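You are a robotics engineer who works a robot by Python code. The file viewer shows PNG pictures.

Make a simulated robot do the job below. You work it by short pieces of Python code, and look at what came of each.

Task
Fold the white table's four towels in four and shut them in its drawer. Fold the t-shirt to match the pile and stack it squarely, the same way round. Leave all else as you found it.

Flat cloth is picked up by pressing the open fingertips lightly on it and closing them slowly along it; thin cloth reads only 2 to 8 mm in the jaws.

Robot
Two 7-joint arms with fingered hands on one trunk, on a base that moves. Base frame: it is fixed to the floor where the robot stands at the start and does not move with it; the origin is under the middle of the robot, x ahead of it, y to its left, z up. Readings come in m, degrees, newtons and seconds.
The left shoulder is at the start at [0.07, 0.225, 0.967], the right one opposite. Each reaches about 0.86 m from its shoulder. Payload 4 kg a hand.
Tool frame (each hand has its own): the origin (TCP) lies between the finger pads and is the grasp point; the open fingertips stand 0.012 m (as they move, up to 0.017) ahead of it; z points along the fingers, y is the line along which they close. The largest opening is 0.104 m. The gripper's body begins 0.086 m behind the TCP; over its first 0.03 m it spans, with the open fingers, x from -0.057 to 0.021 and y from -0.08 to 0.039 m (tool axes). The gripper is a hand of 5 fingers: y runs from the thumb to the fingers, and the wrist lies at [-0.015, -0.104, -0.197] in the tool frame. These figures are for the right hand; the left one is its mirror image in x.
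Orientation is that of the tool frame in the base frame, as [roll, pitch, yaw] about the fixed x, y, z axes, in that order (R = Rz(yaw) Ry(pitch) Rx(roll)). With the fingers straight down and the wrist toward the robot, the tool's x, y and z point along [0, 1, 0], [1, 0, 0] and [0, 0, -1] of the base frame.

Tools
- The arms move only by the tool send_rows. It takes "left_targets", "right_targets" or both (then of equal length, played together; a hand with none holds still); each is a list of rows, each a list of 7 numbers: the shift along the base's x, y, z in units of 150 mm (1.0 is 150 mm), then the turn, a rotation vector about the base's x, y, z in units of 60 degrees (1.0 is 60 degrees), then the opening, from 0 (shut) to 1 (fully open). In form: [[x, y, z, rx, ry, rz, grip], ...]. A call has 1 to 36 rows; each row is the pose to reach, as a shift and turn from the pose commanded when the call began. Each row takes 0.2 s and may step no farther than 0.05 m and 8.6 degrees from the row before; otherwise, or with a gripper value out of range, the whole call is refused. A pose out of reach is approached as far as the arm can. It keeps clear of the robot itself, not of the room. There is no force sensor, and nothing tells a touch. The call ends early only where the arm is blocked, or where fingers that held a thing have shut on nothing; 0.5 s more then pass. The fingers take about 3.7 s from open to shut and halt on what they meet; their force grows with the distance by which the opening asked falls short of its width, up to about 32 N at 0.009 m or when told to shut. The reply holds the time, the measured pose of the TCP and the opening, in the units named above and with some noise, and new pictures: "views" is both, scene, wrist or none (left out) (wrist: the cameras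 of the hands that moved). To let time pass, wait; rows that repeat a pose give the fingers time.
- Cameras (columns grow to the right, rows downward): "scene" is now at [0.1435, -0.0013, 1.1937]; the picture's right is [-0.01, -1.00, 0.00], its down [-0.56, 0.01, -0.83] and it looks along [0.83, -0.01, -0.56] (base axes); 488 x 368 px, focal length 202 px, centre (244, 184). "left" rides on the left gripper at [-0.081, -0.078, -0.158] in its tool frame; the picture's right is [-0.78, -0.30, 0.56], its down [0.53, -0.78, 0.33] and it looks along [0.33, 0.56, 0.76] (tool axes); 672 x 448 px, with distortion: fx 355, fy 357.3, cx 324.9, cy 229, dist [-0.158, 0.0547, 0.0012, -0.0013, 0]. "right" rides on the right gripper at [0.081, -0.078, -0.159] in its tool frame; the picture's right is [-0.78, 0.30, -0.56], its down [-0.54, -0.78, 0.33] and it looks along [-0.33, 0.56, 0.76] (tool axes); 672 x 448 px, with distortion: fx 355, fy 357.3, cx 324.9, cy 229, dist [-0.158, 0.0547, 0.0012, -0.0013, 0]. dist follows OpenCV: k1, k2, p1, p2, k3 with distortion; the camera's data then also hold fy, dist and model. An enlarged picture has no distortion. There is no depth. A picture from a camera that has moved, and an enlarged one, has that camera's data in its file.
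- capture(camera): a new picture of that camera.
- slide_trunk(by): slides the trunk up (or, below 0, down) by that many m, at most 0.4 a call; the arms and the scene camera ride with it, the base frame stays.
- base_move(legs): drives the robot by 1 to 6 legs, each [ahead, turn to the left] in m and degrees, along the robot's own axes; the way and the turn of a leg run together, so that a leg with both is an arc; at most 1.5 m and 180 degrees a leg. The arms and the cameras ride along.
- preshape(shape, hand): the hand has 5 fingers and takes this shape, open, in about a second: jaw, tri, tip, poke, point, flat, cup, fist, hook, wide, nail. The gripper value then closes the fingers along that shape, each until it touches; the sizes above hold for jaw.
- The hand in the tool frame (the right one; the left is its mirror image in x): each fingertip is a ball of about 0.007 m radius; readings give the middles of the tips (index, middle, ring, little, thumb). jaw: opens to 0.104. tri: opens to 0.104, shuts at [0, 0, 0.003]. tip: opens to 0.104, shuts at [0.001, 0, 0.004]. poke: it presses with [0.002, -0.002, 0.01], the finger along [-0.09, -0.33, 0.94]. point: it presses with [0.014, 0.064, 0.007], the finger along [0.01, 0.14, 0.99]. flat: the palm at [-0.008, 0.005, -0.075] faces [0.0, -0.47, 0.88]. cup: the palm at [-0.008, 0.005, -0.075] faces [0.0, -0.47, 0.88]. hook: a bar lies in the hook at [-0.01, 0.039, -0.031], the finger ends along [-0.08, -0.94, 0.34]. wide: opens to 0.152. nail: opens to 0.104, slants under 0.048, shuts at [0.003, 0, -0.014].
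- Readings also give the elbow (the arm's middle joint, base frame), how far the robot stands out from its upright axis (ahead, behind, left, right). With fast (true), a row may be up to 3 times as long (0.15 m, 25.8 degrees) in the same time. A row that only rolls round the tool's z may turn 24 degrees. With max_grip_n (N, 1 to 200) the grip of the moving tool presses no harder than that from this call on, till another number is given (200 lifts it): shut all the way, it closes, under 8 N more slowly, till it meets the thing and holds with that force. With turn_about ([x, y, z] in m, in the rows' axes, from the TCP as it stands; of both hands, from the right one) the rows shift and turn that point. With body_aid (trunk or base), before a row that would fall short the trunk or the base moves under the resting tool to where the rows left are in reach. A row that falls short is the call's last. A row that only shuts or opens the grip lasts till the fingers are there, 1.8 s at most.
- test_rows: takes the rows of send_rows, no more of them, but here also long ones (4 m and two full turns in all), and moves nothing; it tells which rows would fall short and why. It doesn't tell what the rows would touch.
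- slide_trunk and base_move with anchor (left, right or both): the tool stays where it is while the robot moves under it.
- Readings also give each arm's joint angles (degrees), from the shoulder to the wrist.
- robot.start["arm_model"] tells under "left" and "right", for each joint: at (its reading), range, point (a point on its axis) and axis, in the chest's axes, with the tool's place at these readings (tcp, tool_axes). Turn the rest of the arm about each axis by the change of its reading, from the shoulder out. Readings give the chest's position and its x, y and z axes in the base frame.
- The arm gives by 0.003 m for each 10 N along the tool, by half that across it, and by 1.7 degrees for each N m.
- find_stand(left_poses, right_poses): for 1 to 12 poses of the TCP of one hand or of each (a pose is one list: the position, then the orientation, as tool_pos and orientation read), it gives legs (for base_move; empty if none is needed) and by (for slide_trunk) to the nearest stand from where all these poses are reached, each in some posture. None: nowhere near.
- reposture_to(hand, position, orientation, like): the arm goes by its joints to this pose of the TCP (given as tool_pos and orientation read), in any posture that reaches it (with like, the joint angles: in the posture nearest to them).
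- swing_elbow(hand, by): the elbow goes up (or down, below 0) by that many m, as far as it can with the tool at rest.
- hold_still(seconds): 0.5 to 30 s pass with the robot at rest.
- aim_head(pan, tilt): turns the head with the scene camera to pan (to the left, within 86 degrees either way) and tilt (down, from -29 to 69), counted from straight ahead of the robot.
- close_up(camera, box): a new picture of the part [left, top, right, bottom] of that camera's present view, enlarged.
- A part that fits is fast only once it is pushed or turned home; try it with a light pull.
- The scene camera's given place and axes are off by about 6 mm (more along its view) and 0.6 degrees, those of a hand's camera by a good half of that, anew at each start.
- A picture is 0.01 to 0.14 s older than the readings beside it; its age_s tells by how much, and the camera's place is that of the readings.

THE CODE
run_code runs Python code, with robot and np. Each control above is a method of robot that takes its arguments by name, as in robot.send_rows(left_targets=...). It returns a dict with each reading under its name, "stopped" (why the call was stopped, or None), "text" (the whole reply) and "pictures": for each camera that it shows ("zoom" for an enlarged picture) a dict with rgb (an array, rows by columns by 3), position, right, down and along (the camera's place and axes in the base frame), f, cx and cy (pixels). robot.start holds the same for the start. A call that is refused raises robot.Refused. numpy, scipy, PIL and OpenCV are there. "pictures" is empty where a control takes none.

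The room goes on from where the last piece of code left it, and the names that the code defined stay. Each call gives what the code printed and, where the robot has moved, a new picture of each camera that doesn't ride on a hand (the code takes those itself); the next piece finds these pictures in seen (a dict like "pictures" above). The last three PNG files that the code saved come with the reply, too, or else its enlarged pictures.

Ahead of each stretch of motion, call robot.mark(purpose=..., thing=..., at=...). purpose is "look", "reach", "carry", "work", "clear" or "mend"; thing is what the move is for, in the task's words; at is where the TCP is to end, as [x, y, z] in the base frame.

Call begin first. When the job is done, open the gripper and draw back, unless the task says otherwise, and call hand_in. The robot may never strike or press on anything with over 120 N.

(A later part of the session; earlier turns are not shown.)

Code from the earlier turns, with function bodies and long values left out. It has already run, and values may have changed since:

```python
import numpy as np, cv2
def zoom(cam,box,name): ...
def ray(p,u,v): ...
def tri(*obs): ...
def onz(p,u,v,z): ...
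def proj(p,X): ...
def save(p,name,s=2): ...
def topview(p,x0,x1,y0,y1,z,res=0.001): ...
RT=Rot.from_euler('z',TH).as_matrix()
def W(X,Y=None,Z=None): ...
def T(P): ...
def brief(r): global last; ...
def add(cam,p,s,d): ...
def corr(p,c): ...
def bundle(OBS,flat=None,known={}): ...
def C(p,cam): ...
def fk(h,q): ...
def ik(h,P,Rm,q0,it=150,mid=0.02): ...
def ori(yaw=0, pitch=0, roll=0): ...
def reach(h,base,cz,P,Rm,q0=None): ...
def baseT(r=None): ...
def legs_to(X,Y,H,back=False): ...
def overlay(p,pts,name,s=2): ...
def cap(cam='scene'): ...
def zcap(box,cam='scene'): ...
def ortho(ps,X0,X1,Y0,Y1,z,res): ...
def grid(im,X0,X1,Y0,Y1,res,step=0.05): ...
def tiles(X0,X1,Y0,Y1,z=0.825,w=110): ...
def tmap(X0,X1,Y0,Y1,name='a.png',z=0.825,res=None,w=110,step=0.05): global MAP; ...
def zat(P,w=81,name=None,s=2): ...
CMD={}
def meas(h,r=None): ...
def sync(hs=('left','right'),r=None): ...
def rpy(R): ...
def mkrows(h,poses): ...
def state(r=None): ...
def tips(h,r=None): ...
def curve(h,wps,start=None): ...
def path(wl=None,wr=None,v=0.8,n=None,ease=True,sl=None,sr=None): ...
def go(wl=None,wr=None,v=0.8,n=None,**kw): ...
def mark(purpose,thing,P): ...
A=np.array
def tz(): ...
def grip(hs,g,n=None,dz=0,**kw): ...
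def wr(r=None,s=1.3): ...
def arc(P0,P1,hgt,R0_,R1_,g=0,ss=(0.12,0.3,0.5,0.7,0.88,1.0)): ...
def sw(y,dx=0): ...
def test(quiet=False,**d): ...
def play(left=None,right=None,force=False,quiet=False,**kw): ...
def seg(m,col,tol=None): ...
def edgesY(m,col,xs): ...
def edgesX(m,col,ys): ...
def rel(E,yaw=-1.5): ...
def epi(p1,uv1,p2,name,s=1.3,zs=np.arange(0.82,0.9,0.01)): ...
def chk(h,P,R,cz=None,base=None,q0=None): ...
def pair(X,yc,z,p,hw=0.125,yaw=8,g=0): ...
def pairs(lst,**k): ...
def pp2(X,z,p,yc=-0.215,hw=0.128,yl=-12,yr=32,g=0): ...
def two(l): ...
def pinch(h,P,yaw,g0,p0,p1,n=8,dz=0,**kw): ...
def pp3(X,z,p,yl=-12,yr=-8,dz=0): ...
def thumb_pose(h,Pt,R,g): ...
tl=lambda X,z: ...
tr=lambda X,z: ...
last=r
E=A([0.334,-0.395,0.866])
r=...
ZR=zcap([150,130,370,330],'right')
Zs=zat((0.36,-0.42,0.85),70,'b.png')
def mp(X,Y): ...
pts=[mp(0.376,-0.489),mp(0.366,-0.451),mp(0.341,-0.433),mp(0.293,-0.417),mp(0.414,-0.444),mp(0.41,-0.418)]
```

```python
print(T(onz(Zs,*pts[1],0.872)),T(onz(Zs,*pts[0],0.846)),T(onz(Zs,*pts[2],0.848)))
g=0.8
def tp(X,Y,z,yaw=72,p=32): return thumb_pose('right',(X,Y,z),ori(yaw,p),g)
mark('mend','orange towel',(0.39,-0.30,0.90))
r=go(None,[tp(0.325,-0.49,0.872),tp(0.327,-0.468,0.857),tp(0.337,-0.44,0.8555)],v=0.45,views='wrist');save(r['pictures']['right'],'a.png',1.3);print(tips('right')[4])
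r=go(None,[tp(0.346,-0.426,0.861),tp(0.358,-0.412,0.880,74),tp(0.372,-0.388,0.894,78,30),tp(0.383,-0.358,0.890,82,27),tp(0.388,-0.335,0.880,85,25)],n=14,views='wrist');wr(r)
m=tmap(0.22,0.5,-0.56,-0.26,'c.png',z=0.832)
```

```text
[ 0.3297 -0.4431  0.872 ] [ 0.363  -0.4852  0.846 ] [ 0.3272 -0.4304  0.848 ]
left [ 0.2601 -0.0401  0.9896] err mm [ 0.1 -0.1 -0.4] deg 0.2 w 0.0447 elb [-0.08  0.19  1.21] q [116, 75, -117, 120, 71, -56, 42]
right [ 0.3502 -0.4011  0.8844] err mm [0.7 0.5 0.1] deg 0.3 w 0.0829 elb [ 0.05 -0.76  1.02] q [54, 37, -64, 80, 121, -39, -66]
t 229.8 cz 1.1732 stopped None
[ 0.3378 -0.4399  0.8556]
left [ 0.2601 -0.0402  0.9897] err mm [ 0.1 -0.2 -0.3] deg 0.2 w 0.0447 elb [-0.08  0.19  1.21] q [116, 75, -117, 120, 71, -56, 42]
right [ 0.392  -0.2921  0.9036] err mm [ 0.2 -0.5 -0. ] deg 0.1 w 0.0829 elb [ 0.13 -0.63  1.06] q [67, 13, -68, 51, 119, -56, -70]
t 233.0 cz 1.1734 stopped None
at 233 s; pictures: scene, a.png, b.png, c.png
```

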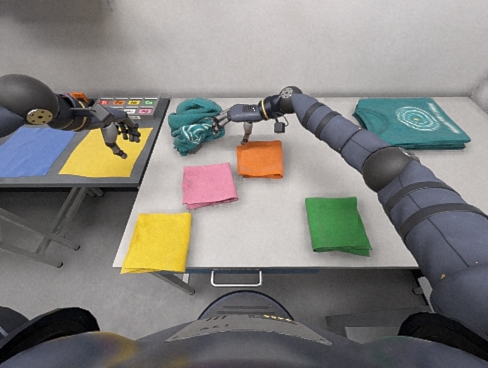

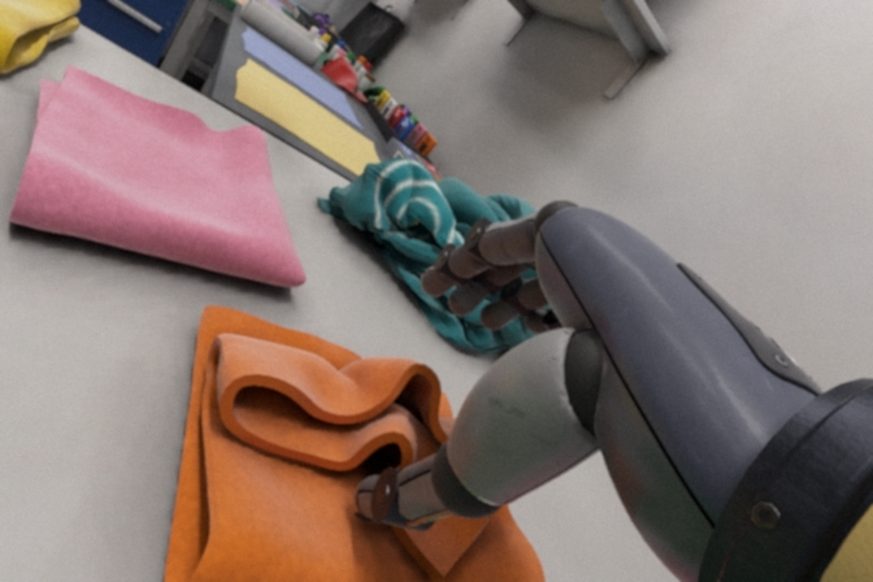

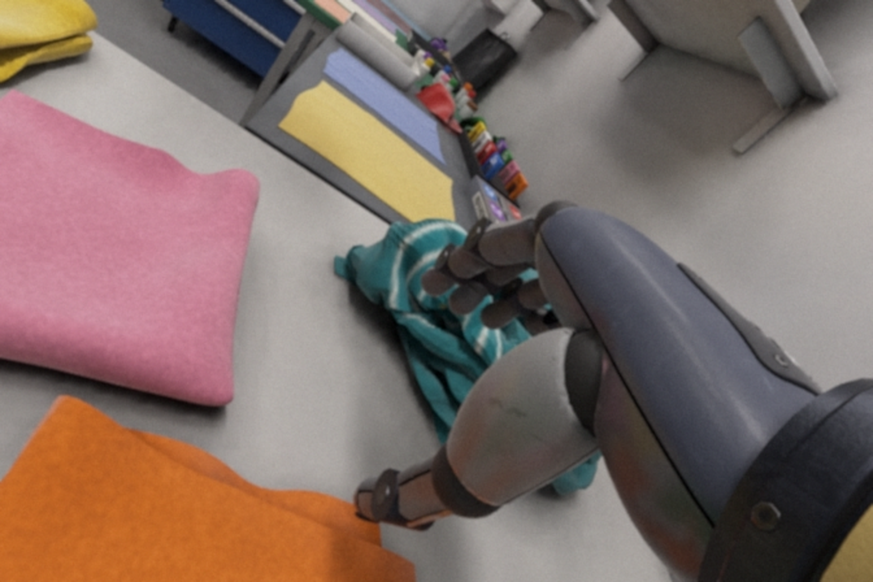

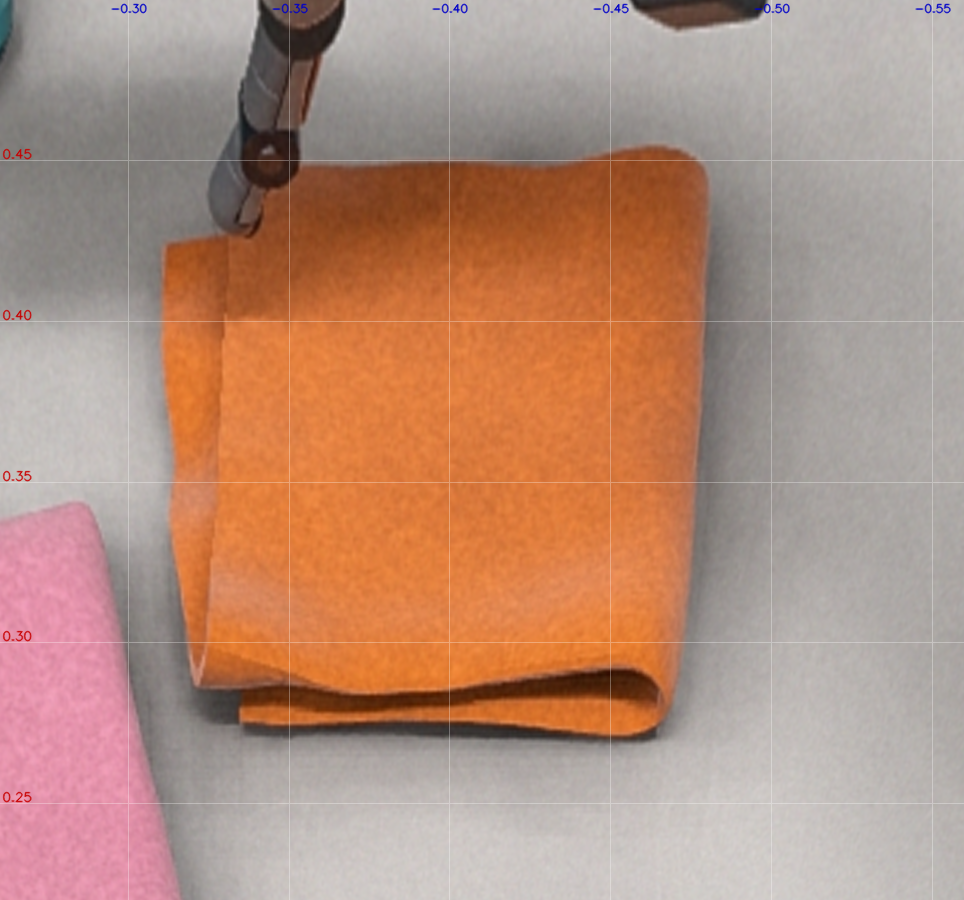

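```python
g=0.85;P=A([0.357,-0.396,0.845]);Rg=ori(5,0);mark('reach','orange towel',P)
r=go(None,[(A([0.375,-0.35,0.915]),ori(45,10),g),(P+[0,0,0.035],Rg,g),(P,Rg,g)],v=0.8,views='wrist');save(r['pictures']['right'],'a.png',1.3);print(tips('right')[[0,1,4]])
r=grip(['right'],0,n=15,views='wrist',max_grip_n=14);wr(r);print(tips('right')[[0,1,4]]);zat(P,80,'c.png');
```

```text
left [ 0.2597 -0.0403  0.9901] err mm [-0.3 -0.3  0.1] deg 0.2 w 0.0447 elb [-0.08  0.19  1.21] q [116, 75, -117, 120, 71, -56, 42]
right [ 0.3572 -0.3962  0.8458] err mm [ 0.2 -0.2  0.8] deg 0.1 w 0.087 elb [ 0.13 -0.69  1.12] q [80, 24, -100, 91, 44, -64, 76]
t 236.3 cz 1.1724 stopped None
[[ 0.4073 -0.3858  0.842 ]
 [ 0.4089 -0.4025  0.8414]
 [ 0.3053 -0.4007  0.8427]]
left [ 0.2599 -0.04    0.9898] err mm [-0.1 -0.  -0.2] deg 0.2 w 0.0447 elb [-0.08  0.19  1.21] q [116, 75, -117, 120, 71, -56, 42]
right [ 0.3575 -0.396   0.8457] err mm [ 0.5 -0.   0.7] deg 0.2 w 0.0261 elb [ 0.13 -0.69  1.12] q [80, 24, -100, 91, 44, -64, 76]
t 240.6 cz 1.1723 stopped None
[[ 0.3779 -0.3898  0.842 ]
 [ 0.3799 -0.4047  0.8431]
 [ 0.3448 -0.3962  0.8452]]
at 241 s; pictures: scene, a.png, b.png, c.png
```

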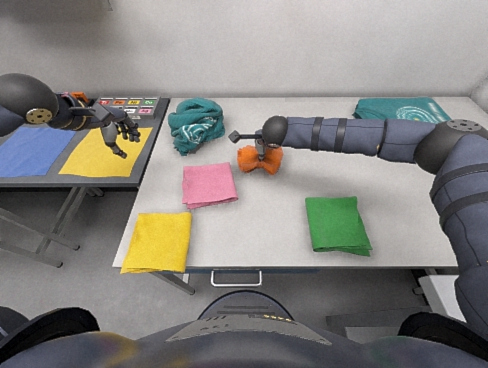

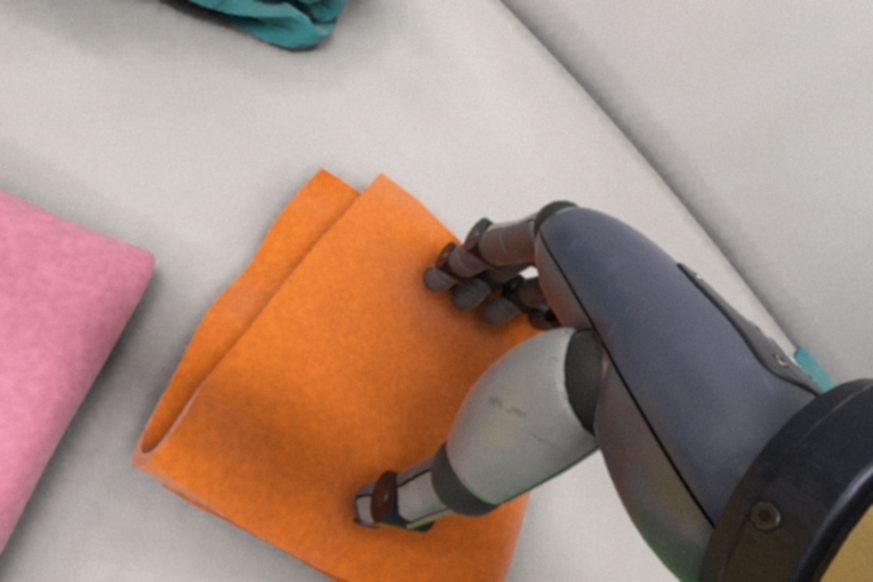

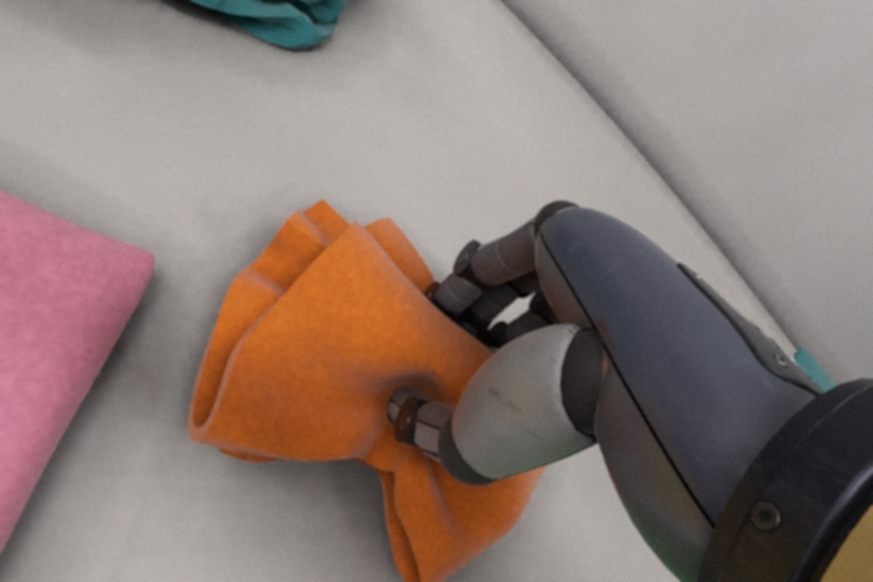

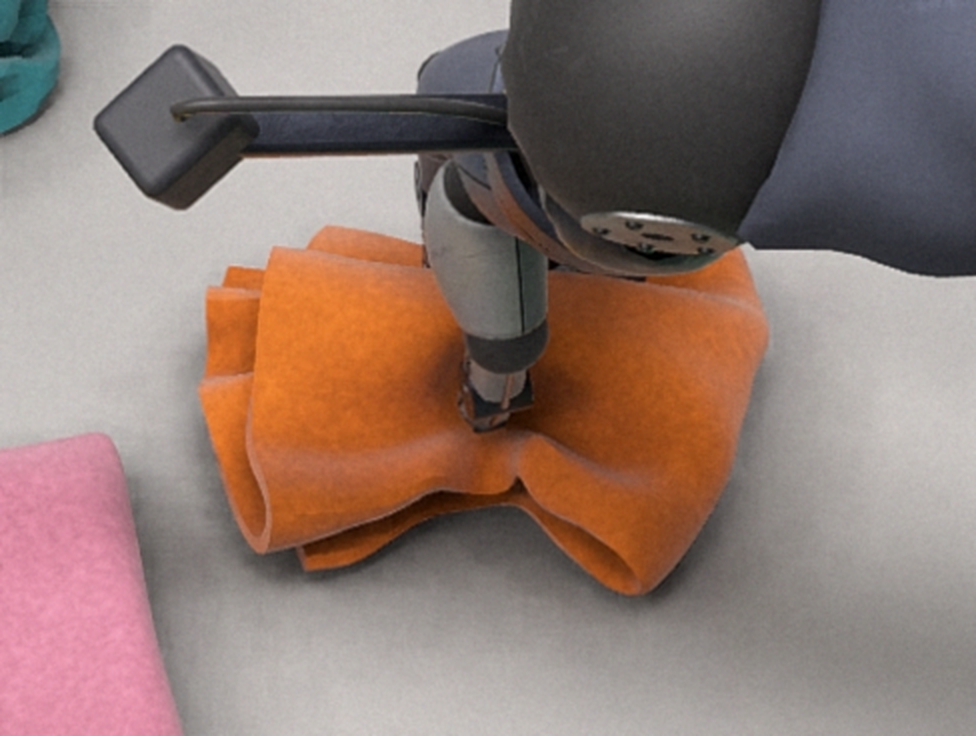

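```python
mark('carry','orange towel',(0.33,-0.52,1.02))
r=go(None,[(P+[0,0,0.05],Rg,0),(A([0.345,-0.46,0.98]),ori(15,0),0),(A([0.33,-0.53,1.02]),ori(25,0),0)],v=0.6,views='wrist');wr(r);zat(CMD['right'][0],90,'c.png')
for cz_ in (1.17,1.08):
  for bx in (-0.50,-0.55):
    for p in (70,85): print(cz_,bx,p,end=' ');chk('left',(-0.018,-0.31,0.732),ori(0,p),cz=cz_,base=(bx,-0.344,0),q0=[20,20,-60,100,-30,-40,90])
```

```text
left [ 0.2601 -0.0401  0.9895] err mm [ 0.1 -0.1 -0.5] deg 0.3 w 0.0447 elb [-0.08  0.19  1.21] q [116, 75, -117, 120, 71, -56, 42]
right [ 0.3299 -0.5307  1.02  ] err mm [-0.1 -0.7 -0. ] deg 0.1 w 0.0255 elb [ 0.04 -0.82  1.2 ] q [96, 52, -90, 105, 76, -61, 32]
t 242.7 cz 1.1738 stopped None
1.17 -0.5 70 left [-0.018 -0.31   0.732] e 0.0 [   5.   12.  -61.   74. -110.  -69.  125.] [-0.39 -0.07  0.85]
1.17 -0.5 85 left [-0.018 -0.31   0.732] e 0.0 [   9.    5.  -62.   53. -123.  -85.  140.] [-0.37 -0.11  0.85]
1.17 -0.55 70 left [-0.018 -0.31   0.732] e 0.0 [  11.    9.  -60.   67. -109.  -66.  128.] [-0.41 -0.08  0.85]
1.17 -0.55 85 left [-0.018 -0.31   0.732] e 0.0 [  16.    1.  -61.   43. -122.  -84.  144.] [-0.38 -0.13  0.85]
1.08 -0.5 70 left [-0.018 -0.31   0.732] e 0.0 [   4.   18.  -60.   96. -101.  -64.  108.] [-0.4  -0.03  0.76]
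1.08 -0.5 85 left [-0.018 -0.31   0.732] e 0.0 [   6.   14.  -61.   81. -119.  -74.  124.] [-0.38 -0.05  0.76]
1.08 -0.55 70 left [-0.018 -0.31   0.732] e 0.0 [ 10.  16. -58.  90. -98. -60. 110.] [-0.42 -0.05  0.76]
1.08 -0.55 85 left [-0.018 -0.31   0.732] e 0.0 [  12.   12.  -60.   74. -117.  -72.  127.] [-0.4  -0.07  0.76]
at 243 s; pictures: scene, b.png, c.png
```

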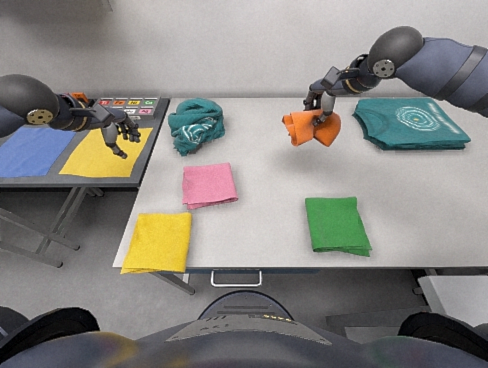

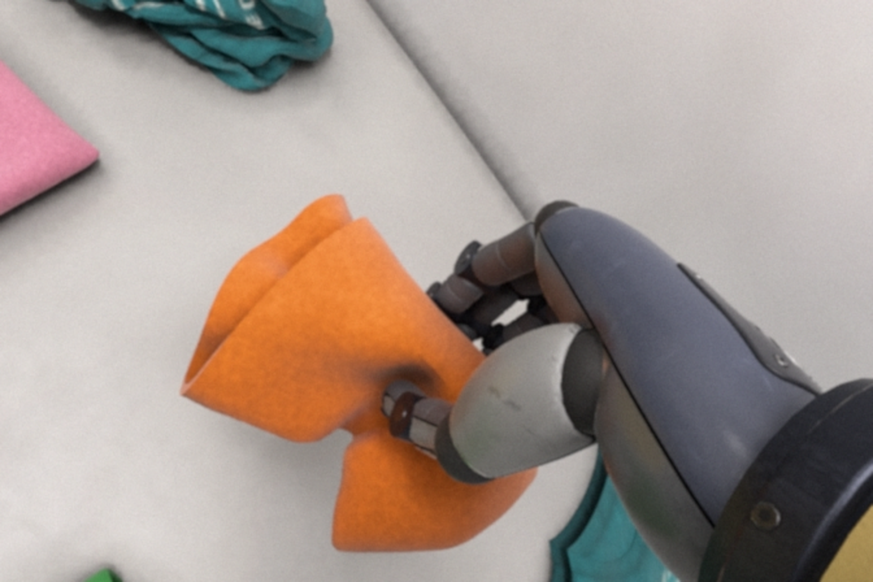

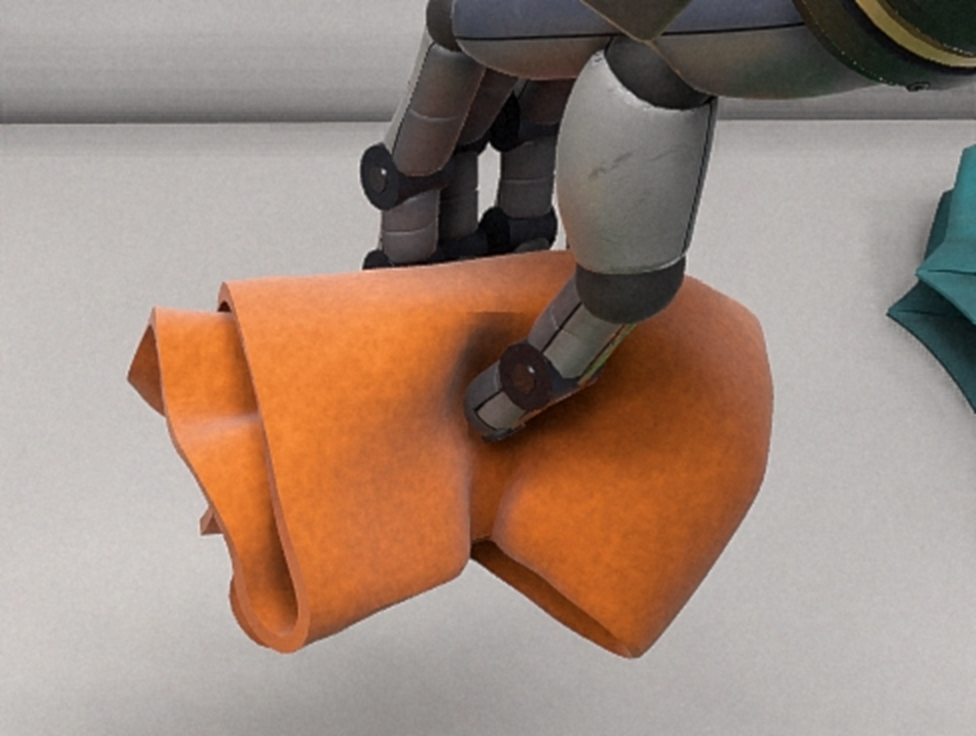

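```python
def drive(legs,**kw):
    global last
    r=robot.base_move(legs=legs,**kw);last=r
    time.sleep(0.3);last=robot.capture(camera='scene') if False else r
    sync();print('base',baseT(),'stopped',r['stopped']);return r
import time
mark('reach','drawer handle',(-0.085,-0.31,0.735))
r=drive([[-0.30,0]])
Rh=ori(0,72)
pp=path([(A([-0.11,-0.14,0.92]),ori(-5,25),0.42),(A([-0.12,-0.26,0.785]),ori(-2,58),0.38),(A([-0.085,-0.312,0.738]),Rh,0.36)],None,v=0.85)
r=play(**pp,views='wrist');wr(r);Lc=C(r['pictures']['left'],'left')
Zs=zat((-0.02,-0.32,0.73),90,'c.png')
```

```text
base [-0.5369 -0.3438 -0.5   ] stopped None
left hand would fall short: row 3, 4, 5, 6, 7, 8 (row 3: joint 4 at its end (1 is at the shoulder); short by 0.01 m and 2.0 degrees; another posture of the arm reaches the last pose; with body_aid the robot looks for a place from which the rows are in reach)
Traceback (most recent call last):
  File "code93", line 12, in <module>
    r=play(**pp,views='wrist');wr(r);Lc=C(r['pictures']['left'],'left')
  File "code25", line 13, in play
    if not force and not test(left=left,right=right): raise RuntimeError('not in reach; nothing moved')
                                                      ^^^^^^^^^^^^^^^^^^^^^^^^^^^^^^^^^^^^^^^^^^^^^^^^^
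RuntimeError: not in reach; nothing moved
at 246 s; pictures: scene
```

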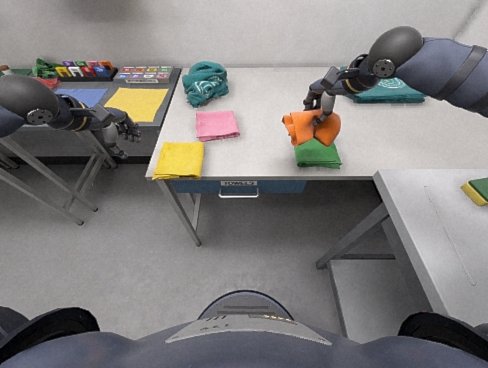

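```python
pp=path([(A([-0.09,-0.13,0.91]),ori(-8,6),0.42),(A([-0.105,-0.21,0.81]),ori(-5,30),0.4),(A([-0.10,-0.28,0.755]),ori(-2,56),0.38),(A([-0.08,-0.312,0.738]),Rh,0.36)],None,v=0.85)
r=play(**pp,views='wrist');wr(r);Lc=C(r['pictures']['left'],'left');print(baseT())
Zs=zat((-0.02,-0.32,0.73),90,'c.png')
```

```text
left [-0.0769 -0.3126  0.7364] err mm [ 3.1 -0.6 -1.6] deg 0.4 w 0.0382 elb [-0.3  -0.05  0.89] q [31, 15, -108, 74, -74, -101, 124]
right [ 0.0383 -0.529   1.0198] err mm [ 3.4 -0.1 -2. ] deg 0.3 w 0.0255 elb [-0.25 -0.82  1.2 ] q [96, 52, -90, 105, 76, -61, 32]
t 248.8 cz 1.1735 stopped None
[-0.5367 -0.3438 -0.5   ]
at 249 s; pictures: scene, a.png, c.png
```

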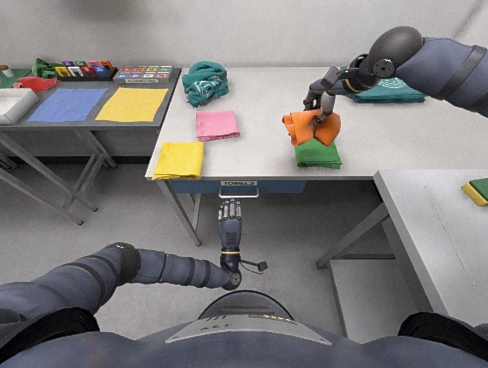

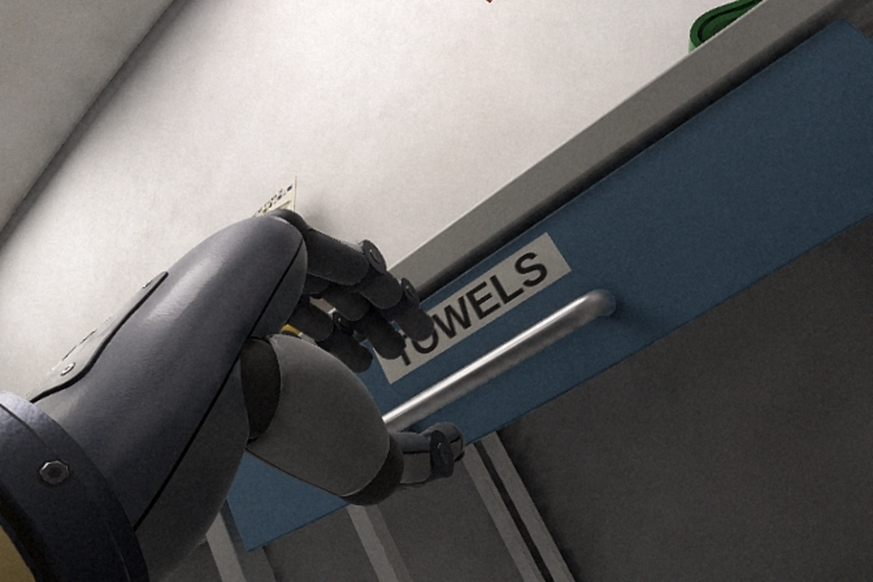

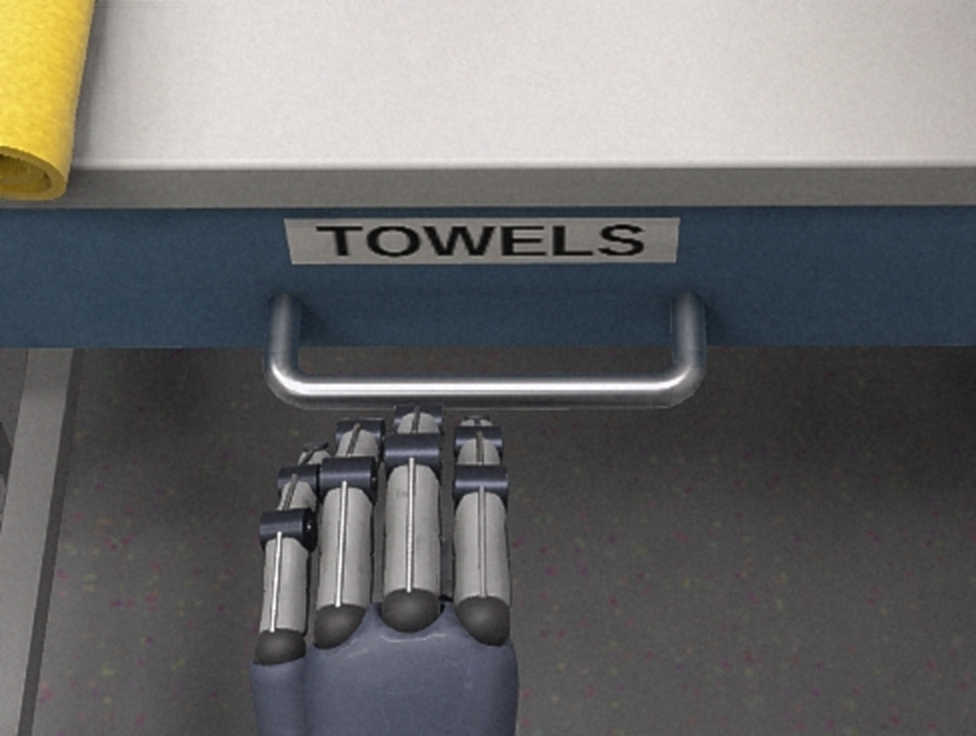

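```python
sync()
def line_hit(p1,uv,p2,a,b):
    o,d=ray(p1,*uv);o2,d1=ray(p2,*a);_,d2=ray(p2,*b);n=np.cross(d1,d2);return T(o+d*((o2-o)@n)/(d@n))
bar=line_hit(Zs,(490/2,392/2),Lc,(400/1.3,417/1.3),(560/1.3,324/1.3));print('bar',bar)
print('label',T(tri((Zs,676/2,262/2),(Lc,571/1.3,270/1.3))[0]),T(tri((Zs,680/2,218/2),(Lc,547/1.3,233/1.3))[0]))
print('front bottom',line_hit(Zs,(800/2,346/2),Lc,(620/1.3,358/1.3),(800/1.3,254/1.3)))
print('top edge',line_hit(Zs,(800/2,164/2),Lc,(500/1.3,190/1.3),(700/1.3,50/1.3)),'under',line_hit(Zs,(800/2,206/2),Lc,(550/1.3,207/1.3),(750/1.3,68/1.3)))
o,d=ray(Lc,845/1.3,19/1.3);To=T(o);Td=d@RT;print('front top right',To+Td*(0.004-To[0])/Td[0])
o,d=ray(Lc,247/1.3,551/1.3);To=T(o);Td=d@RT;print('front bottom left',To+Td*(0.004-To[0])/Td[0])
```

```text
bar [-0.0323 -0.3209  0.7347]
label [ 0.0039 -0.3836  0.7596] [ 0.0043 -0.3837  0.7846]
front bottom [ 0.0045 -0.4303  0.7058]
top edge [-0.0001 -0.4194  0.82  ] under [ 0.0015 -0.4218  0.7953]
front top right [ 0.004  -0.5608  0.7892]
front bottom left [ 0.004  -0.0733  0.707 ]
at 249 s; pictures: none, as the robot has not moved
```

```python
Rh=ori(0,74);PH=A([-0.0323,-0.324,0.7347])+0.010*Rh[:,2];mark('reach','drawer handle',PH)
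r=go([(PH-0.03*Rh[:,2],Rh,0.33),(PH,Rh,0.3)],None,v=0.35,quiet=True)
r=grip(['left'],0,n=6,views='wrist');wr(r);print(tips('left'));zat(PH,90,'c.png');
```

```text
left [-0.0208 -0.3239  0.7281] err mm [ 1.9  0.1 -3.8] deg 0.2 w 0.0081 elb [-0.29 -0.09  0.89] q [33, 9, -105, 61, -73, -96, 131]
right [ 0.0399 -0.5296  1.0189] err mm [ 1.6 -0.6 -0.9] deg 0.0 w 0.0255 elb [-0.25 -0.82  1.2 ] q [96, 52, -90, 105, 76, -61, 32]
t 253.1 cz 1.1735 stopped None
[[-0.0181 -0.3255  0.7326]
 [-0.0179 -0.3134  0.7329]
 [-0.0187 -0.2961  0.7344]
 [-0.0301 -0.2808  0.7413]
 [-0.0228 -0.3241  0.7226]]
at 253 s; pictures: scene, a.png, c.png
```

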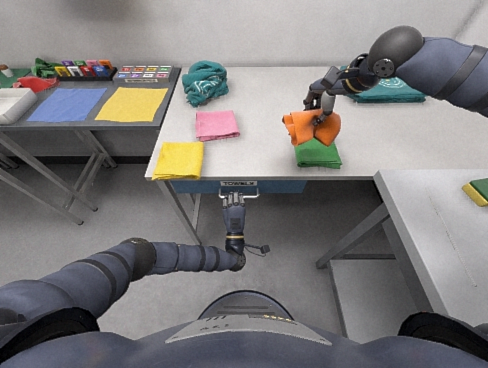

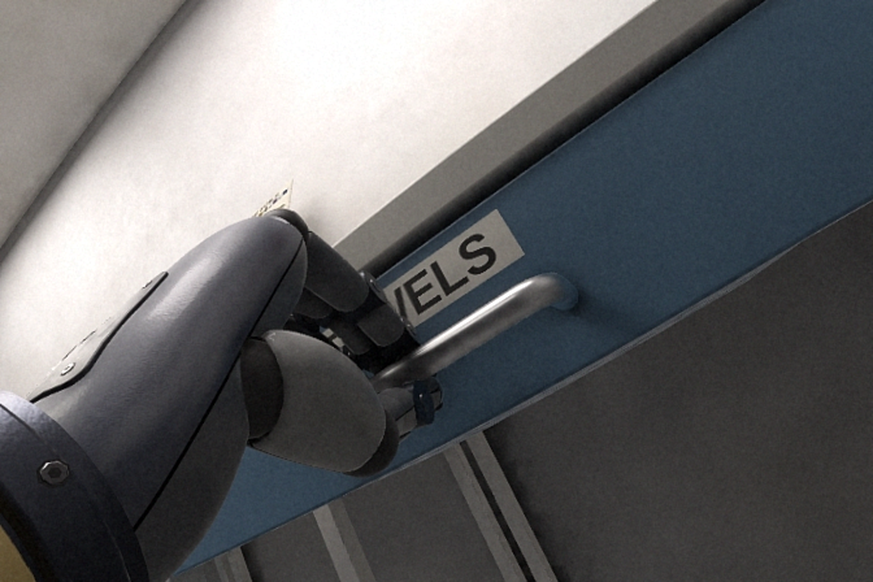

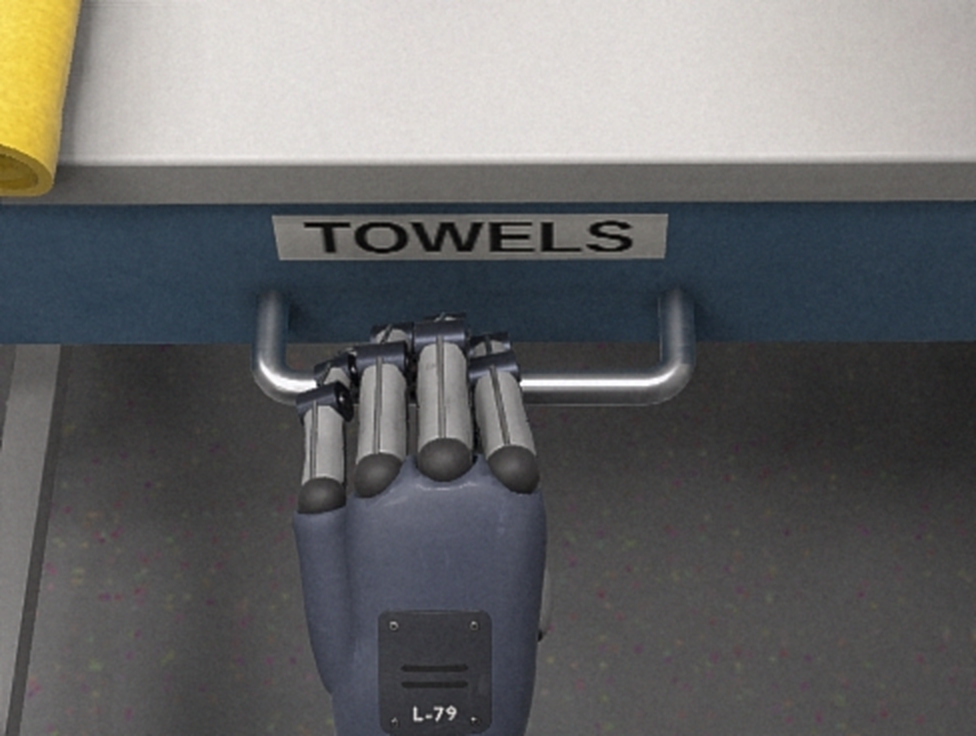

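```python
mark('work','drawer',PH+[-0.25,0,0])
r=go([(PH+[-0.065,0,0],Rh,0)],None,n=8,views='wrist');wr(r);zat(PH+[-0.03,0,0],160,'c.png');
```

```text
left [-0.0852 -0.3231  0.7286] err mm [ 2.5  0.9 -3.3] deg 0.4 w 0.0062 elb [-0.33 -0.07  0.88] q [26, 12, -103, 69, -81, -100, 125]
right [ 0.0396 -0.5292  1.0189] err mm [ 1.3 -0.2 -0.9] deg 0.0 w 0.0255 elb [-0.25 -0.82  1.2 ] q [96, 52, -90, 105, 76, -61, 32]
t 255.2 cz 1.1742 stopped None
at 255 s; pictures: scene, a.png, c.png
```

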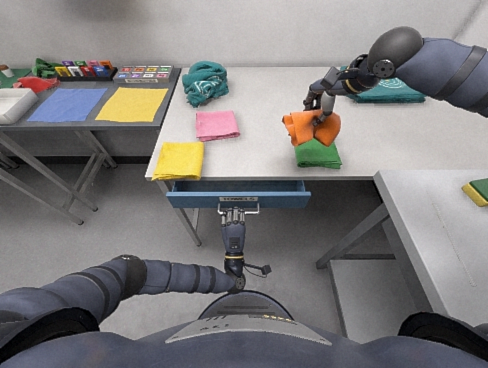

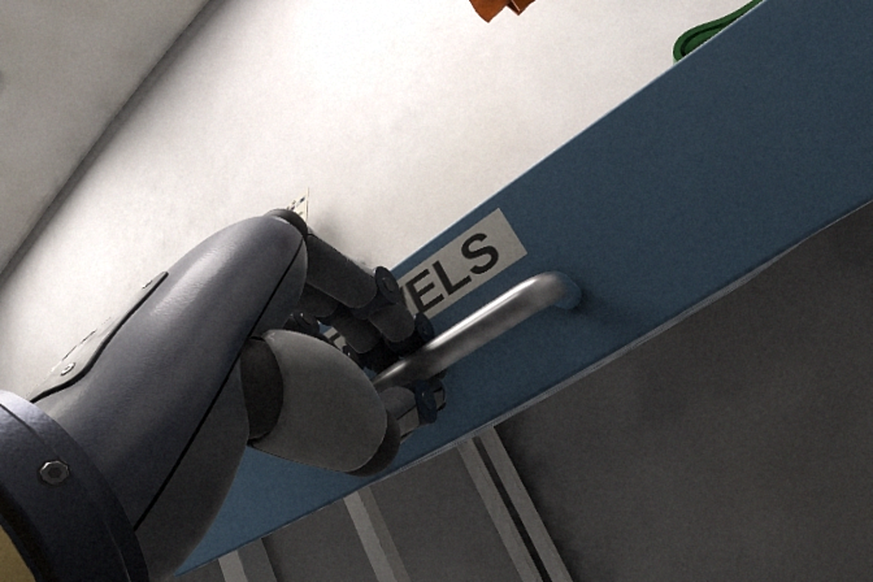

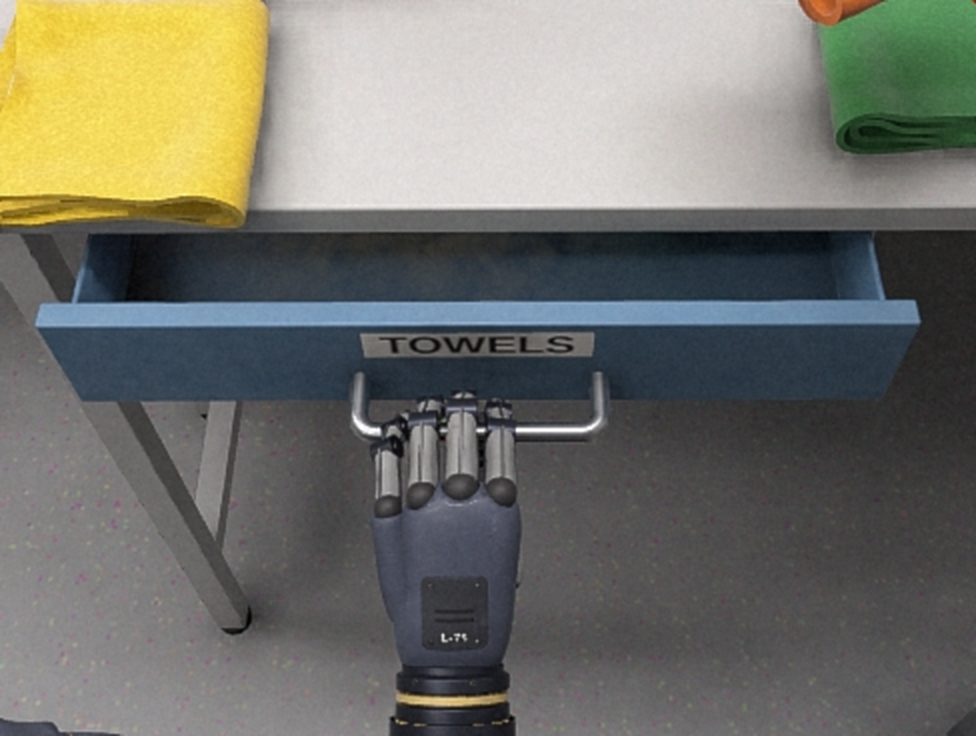

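```python
r=drive([[-0.15,0]]);state()
Zs=zat((-0.1,-0.32,0.74),170,'c.png');save(cap('left'),'a.png',1.3)
```

```text
base [-0.6889 -0.3442 -0.2   ] stopped None
left [-0.2364 -0.3227  0.7288] err mm [0. 0. 0.] deg 0.0 w 0.0042 elb [-0.48 -0.07  0.88] q [26, 12, -103, 69, -81, -100, 124]
right [-0.1092 -0.5266  1.0188] err mm [0. 0. 0.] deg 0.0 w 0.0255 elb [-0.4  -0.82  1.2 ] q [96, 52, -90, 105, 76, -61, 32]
t 257.2 cz 1.1742 stopped None
at 257 s; pictures: scene, c.png, a.png
```

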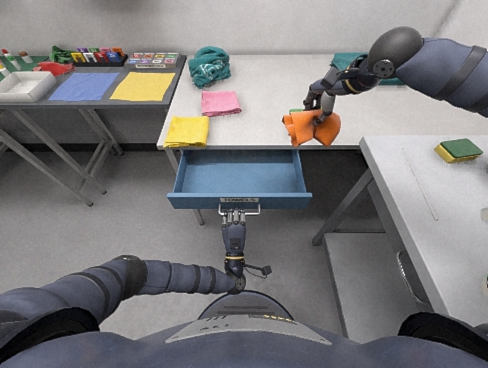

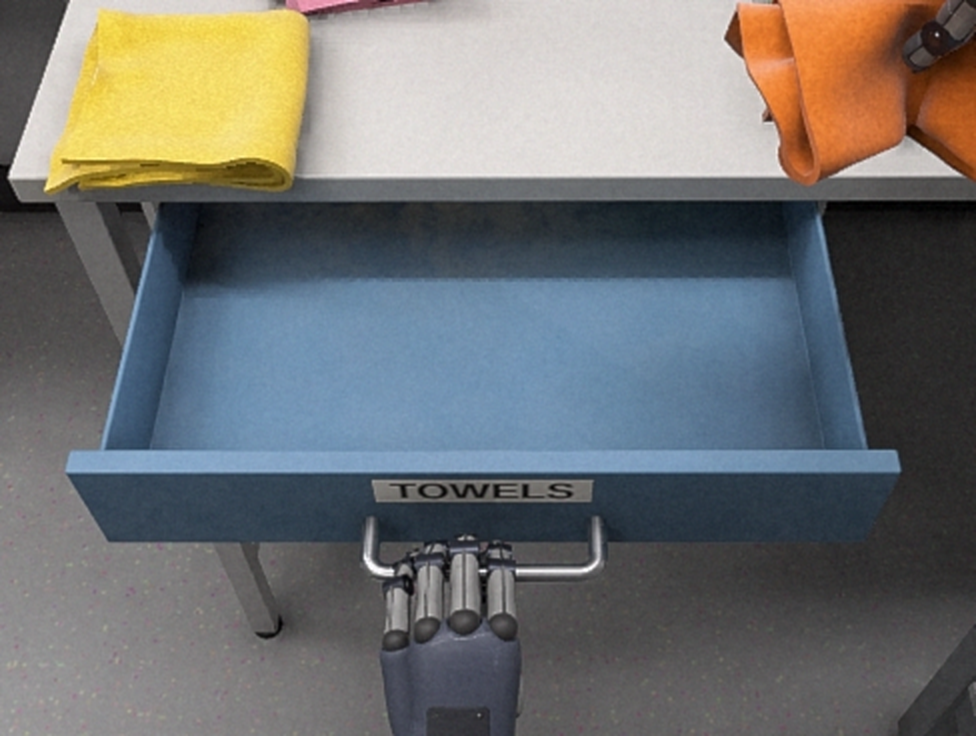

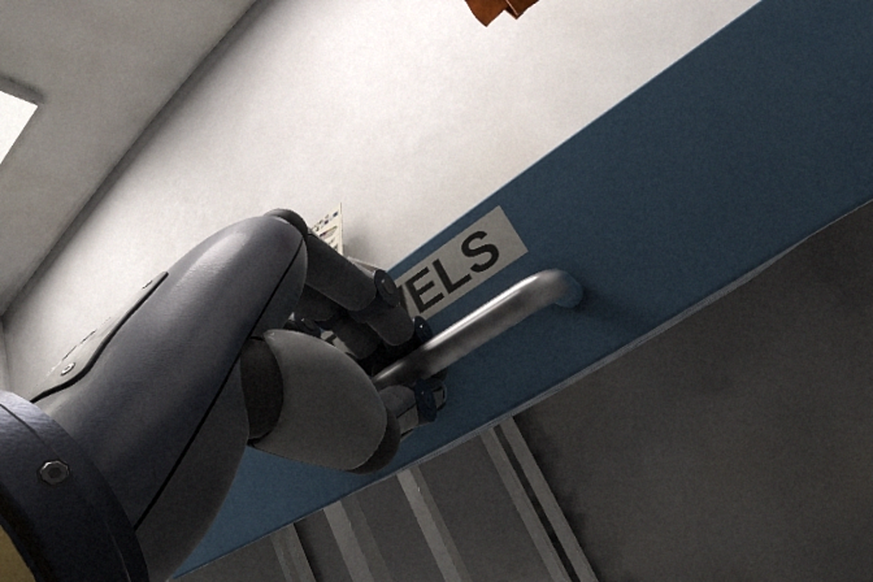

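```python
for z in (0.789,0.78): print(z,'front inner',T(onz(Zs,72/2,451/2,z)),T(onz(Zs,896/2,450/2,z)),'walls',T(onz(Zs,106/2,448/2,z)),T(onz(Zs,160/2,205/2,z)),T(onz(Zs,864/2,448/2,z)),T(onz(Zs,817/2,203/2,z)))
for z in (0.71,0.715,0.72): print(z,'floor',T(onz(Zs,150/2,448/2,z)),T(onz(Zs,197/2,205/2,z)),T(onz(Zs,823/2,448/2,z)),T(onz(Zs,784/2,205/2,z)))
```

```text
0.789 front inner [-0.1979 -0.0769  0.789 ] [-0.1942 -0.5636  0.789 ] walls [-0.1956 -0.0967  0.789 ] [ 0.0024 -0.0928  0.789 ] [-0.1929 -0.545   0.789 ] [ 0.0061 -0.5453  0.789 ]
0.78 front inner [-0.1922 -0.0728  0.78  ] [-0.1885 -0.567   0.78  ] walls [-0.19   -0.0928  0.78  ] [ 0.0111 -0.0889  0.78  ] [-0.1872 -0.5481  0.78  ] [ 0.0149 -0.5484  0.78  ]
0.71 floor [-0.1458 -0.0929  0.71  ] [ 0.0791 -0.0878  0.71  ] [-0.143 -0.545  0.71 ] [ 0.0809 -0.5468  0.71  ]
0.715 floor [-0.149  -0.0947  0.715 ] [ 0.0742 -0.0898  0.715 ] [-0.1462 -0.5435  0.715 ] [ 0.0761 -0.5452  0.715 ]
0.72 floor [-0.1521 -0.0966  0.72  ] [ 0.0694 -0.0917  0.72  ] [-0.1494 -0.542   0.72  ] [ 0.0712 -0.5437  0.72  ]
at 257 s; pictures: none, as the robot has not moved
```

```python
P0=CMD['left'][0].copy()
r=go([(P0+[-0.028,0,0],Rh,0)],None,n=4,quiet=True)
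mark('clear','drawer handle',(-0.2,-0.12,0.93))
r=grip(['left'],0.36,n=3,quiet=True)
P1=CMD['left'][0].copy()
r=go([(P1+[-0.032,0.004,0.008],Rh,0.38)],None,n=3,quiet=True);sync(['right'])
mark('carry','orange towel',(-0.112,-0.43,0.745))
Rg=ori(0,0)
r=go([(A([-0.315,-0.28,0.78]),ori(-3,52),0.45),(A([-0.29,-0.2,0.86]),ori(-5,25),0.6),(A([-0.2,-0.12,0.95]),ori(0,0),0.85)],[(A([-0.11,-0.48,0.97]),ori(15,0),0),(A([-0.112,-0.44,0.88]),ori(4,0),0),(A([-0.112,-0.432,0.79]),Rg,0)],v=0.8,views='wrist');wr(r)
Zs=zat((-0.1,-0.40,0.74),130,'c.png')
```

```text
left hand would fall short: row 8, 9 (row 8: joint 4 at its end (1 is at the shoulder); short by 0.032 m and 6.0 degrees; another posture of the arm reaches the last pose; with body_aid the robot looks for a place from which the rows are in reach)
Traceback (most recent call last):
  File "code100", line 10, in <module>
    r=go([(A([-0.315,-0.28,0.78]),ori(-3,52),0.45),(A([-0.29,-0.2,0.86]),ori(-5,25),0.6),(A([-0.2,-0.12,0.95]),ori(0,0),0.85)],[(A([-0.11,-0.48,0.97]),ori(15,0),0),(A([-0.112,-0.44,0.88]),ori(4,0),0),(A([-0.112,-0.432,0.79]),Rg,0)],v=0.8,views='wrist');wr(r)
  File "code13", line 63, in go
    def go(wl=None,wr=None,v=0.8,n=None,**kw): return play(**path(wl,wr,v,n),**kw)
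                                                      ~~~~^^^^^^^^^^^^^^^^^^^^^^^^
  File "code25", line 13, in play
    if not force and not test(left=left,right=right): raise RuntimeError('not in reach; nothing moved')
                                                      ^^^^^^^^^^^^^^^^^^^^^^^^^^^^^^^^^^^^^^^^^^^^^^^^^
RuntimeError: not in reach; nothing moved
at 262 s; pictures: scene
```

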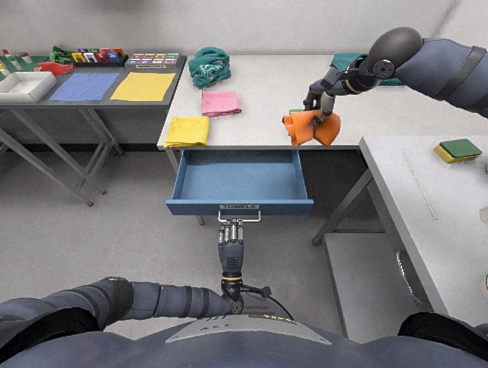

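```python
r=go([(A([-0.305,-0.285,0.79]),ori(-3,45),0.45),(A([-0.255,-0.21,0.86]),ori(-5,12),0.6),(A([-0.14,-0.10,0.95]),ori(0,0),0.85)],[(A([-0.11,-0.48,0.97]),ori(15,0),0),(A([-0.114,-0.44,0.88]),ori(4,0),0),(A([-0.116,-0.432,0.785]),Rg,0)],v=0.8,views='wrist');wr(r)
Zs=zat((-0.1,-0.40,0.74),130,'c.png')
```

```text
left [-0.1407 -0.0996  0.9512] err mm [-0.7  0.4  1.2] deg 0.4 w 0.0887 elb [-0.44  0.15  1.08] q [58, 56, -56, 116, 49, -80, 52]
right [-0.1159 -0.4317  0.7846] err mm [ 0.1  0.3 -0.4] deg 0.4 w 0.0202 elb [-0.34 -0.72  1.08] q [73, 30, -102, 96, 34, -64, 85]
t 265.1 cz 1.174 stopped None
at 265 s; pictures: scene, a.png, b.png, c.png
```

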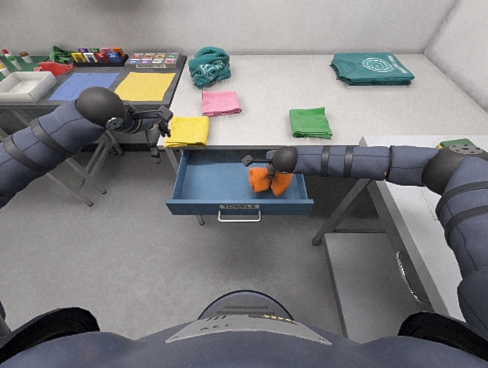

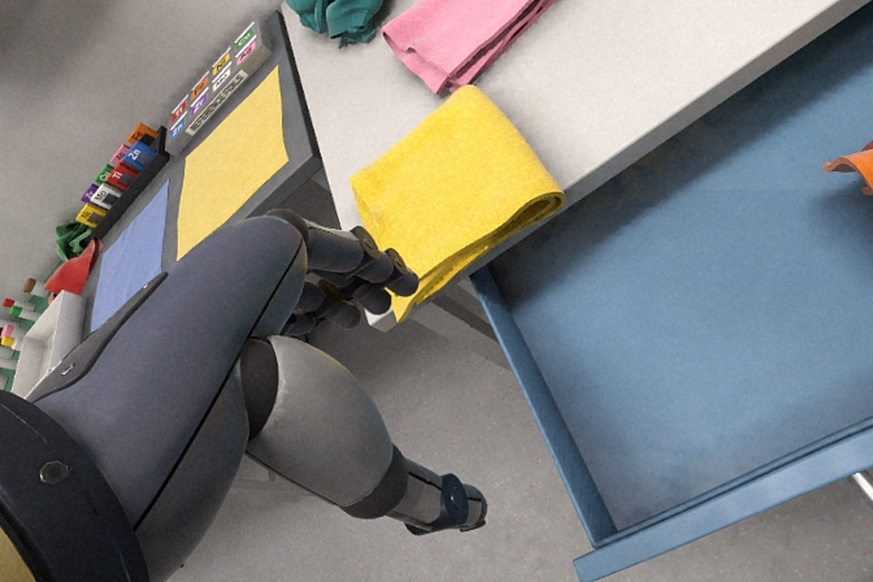

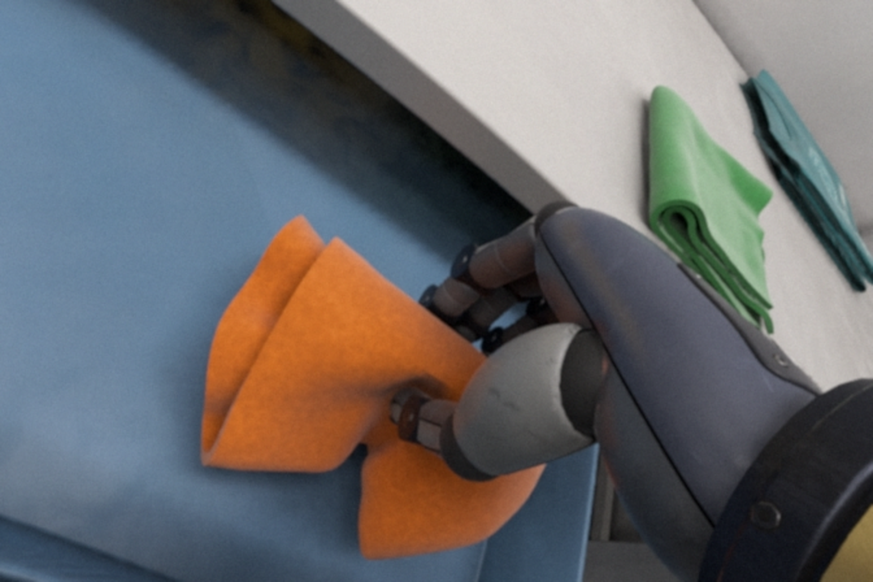

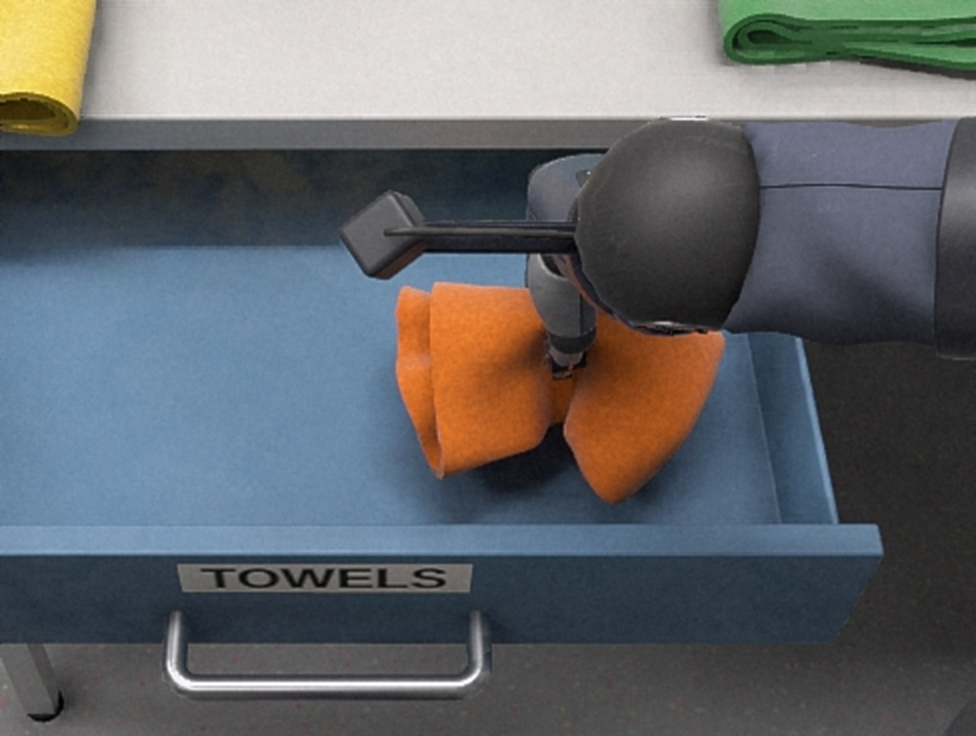

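```python
P=A([-0.116,-0.432,0.739])
r=go(None,[(P,Rg,0)],n=6,views='wrist');save(r['pictures']['right'],'a.png',1.3)
ps=[(P+[0,0,-0.002*min(1,i/4)],Rg,0.25+0.6*i/11) for i in range(12)]
r=play(None,ps,views='wrist');wr(r);print(tips('right')[[0,1,4]])
Zs=zat((-0.1,-0.42,0.73),100,'c.png')
```

```text
left [-0.1421 -0.0996  0.9509] err mm [-2.1  0.4  0.9] deg 0.4 w 0.0887 elb [-0.44  0.15  1.08] q [58, 56, -56, 116, 48, -80, 52]
right [-0.1158 -0.431   0.7428] err mm [0.2 1.  3.8] deg 0.4 w 0.0202 elb [-0.34 -0.71  1.06] q [69, 28, -103, 90, 29, -60, 87]
t 266.8 cz 1.1749 stopped None
left [-0.1412 -0.0996  0.9509] err mm [-1.2  0.4  0.9] deg 0.4 w 0.0887 elb [-0.44  0.15  1.08] q [58, 56, -56, 116, 48, -80, 52]
right [-0.1161 -0.4316  0.7384] err mm [-0.1  0.4  1.4] deg 0.4 w 0.0881 elb [-0.34 -0.71  1.06] q [68, 28, -104, 90, 28, -60, 88]
t 270.7 cz 1.1747 stopped None
[[-0.0619 -0.4253  0.7355]
 [-0.0618 -0.4416  0.7346]
 [-0.1684 -0.4318  0.7348]]
at 271 s; pictures: scene, a.png, b.png, c.png
```

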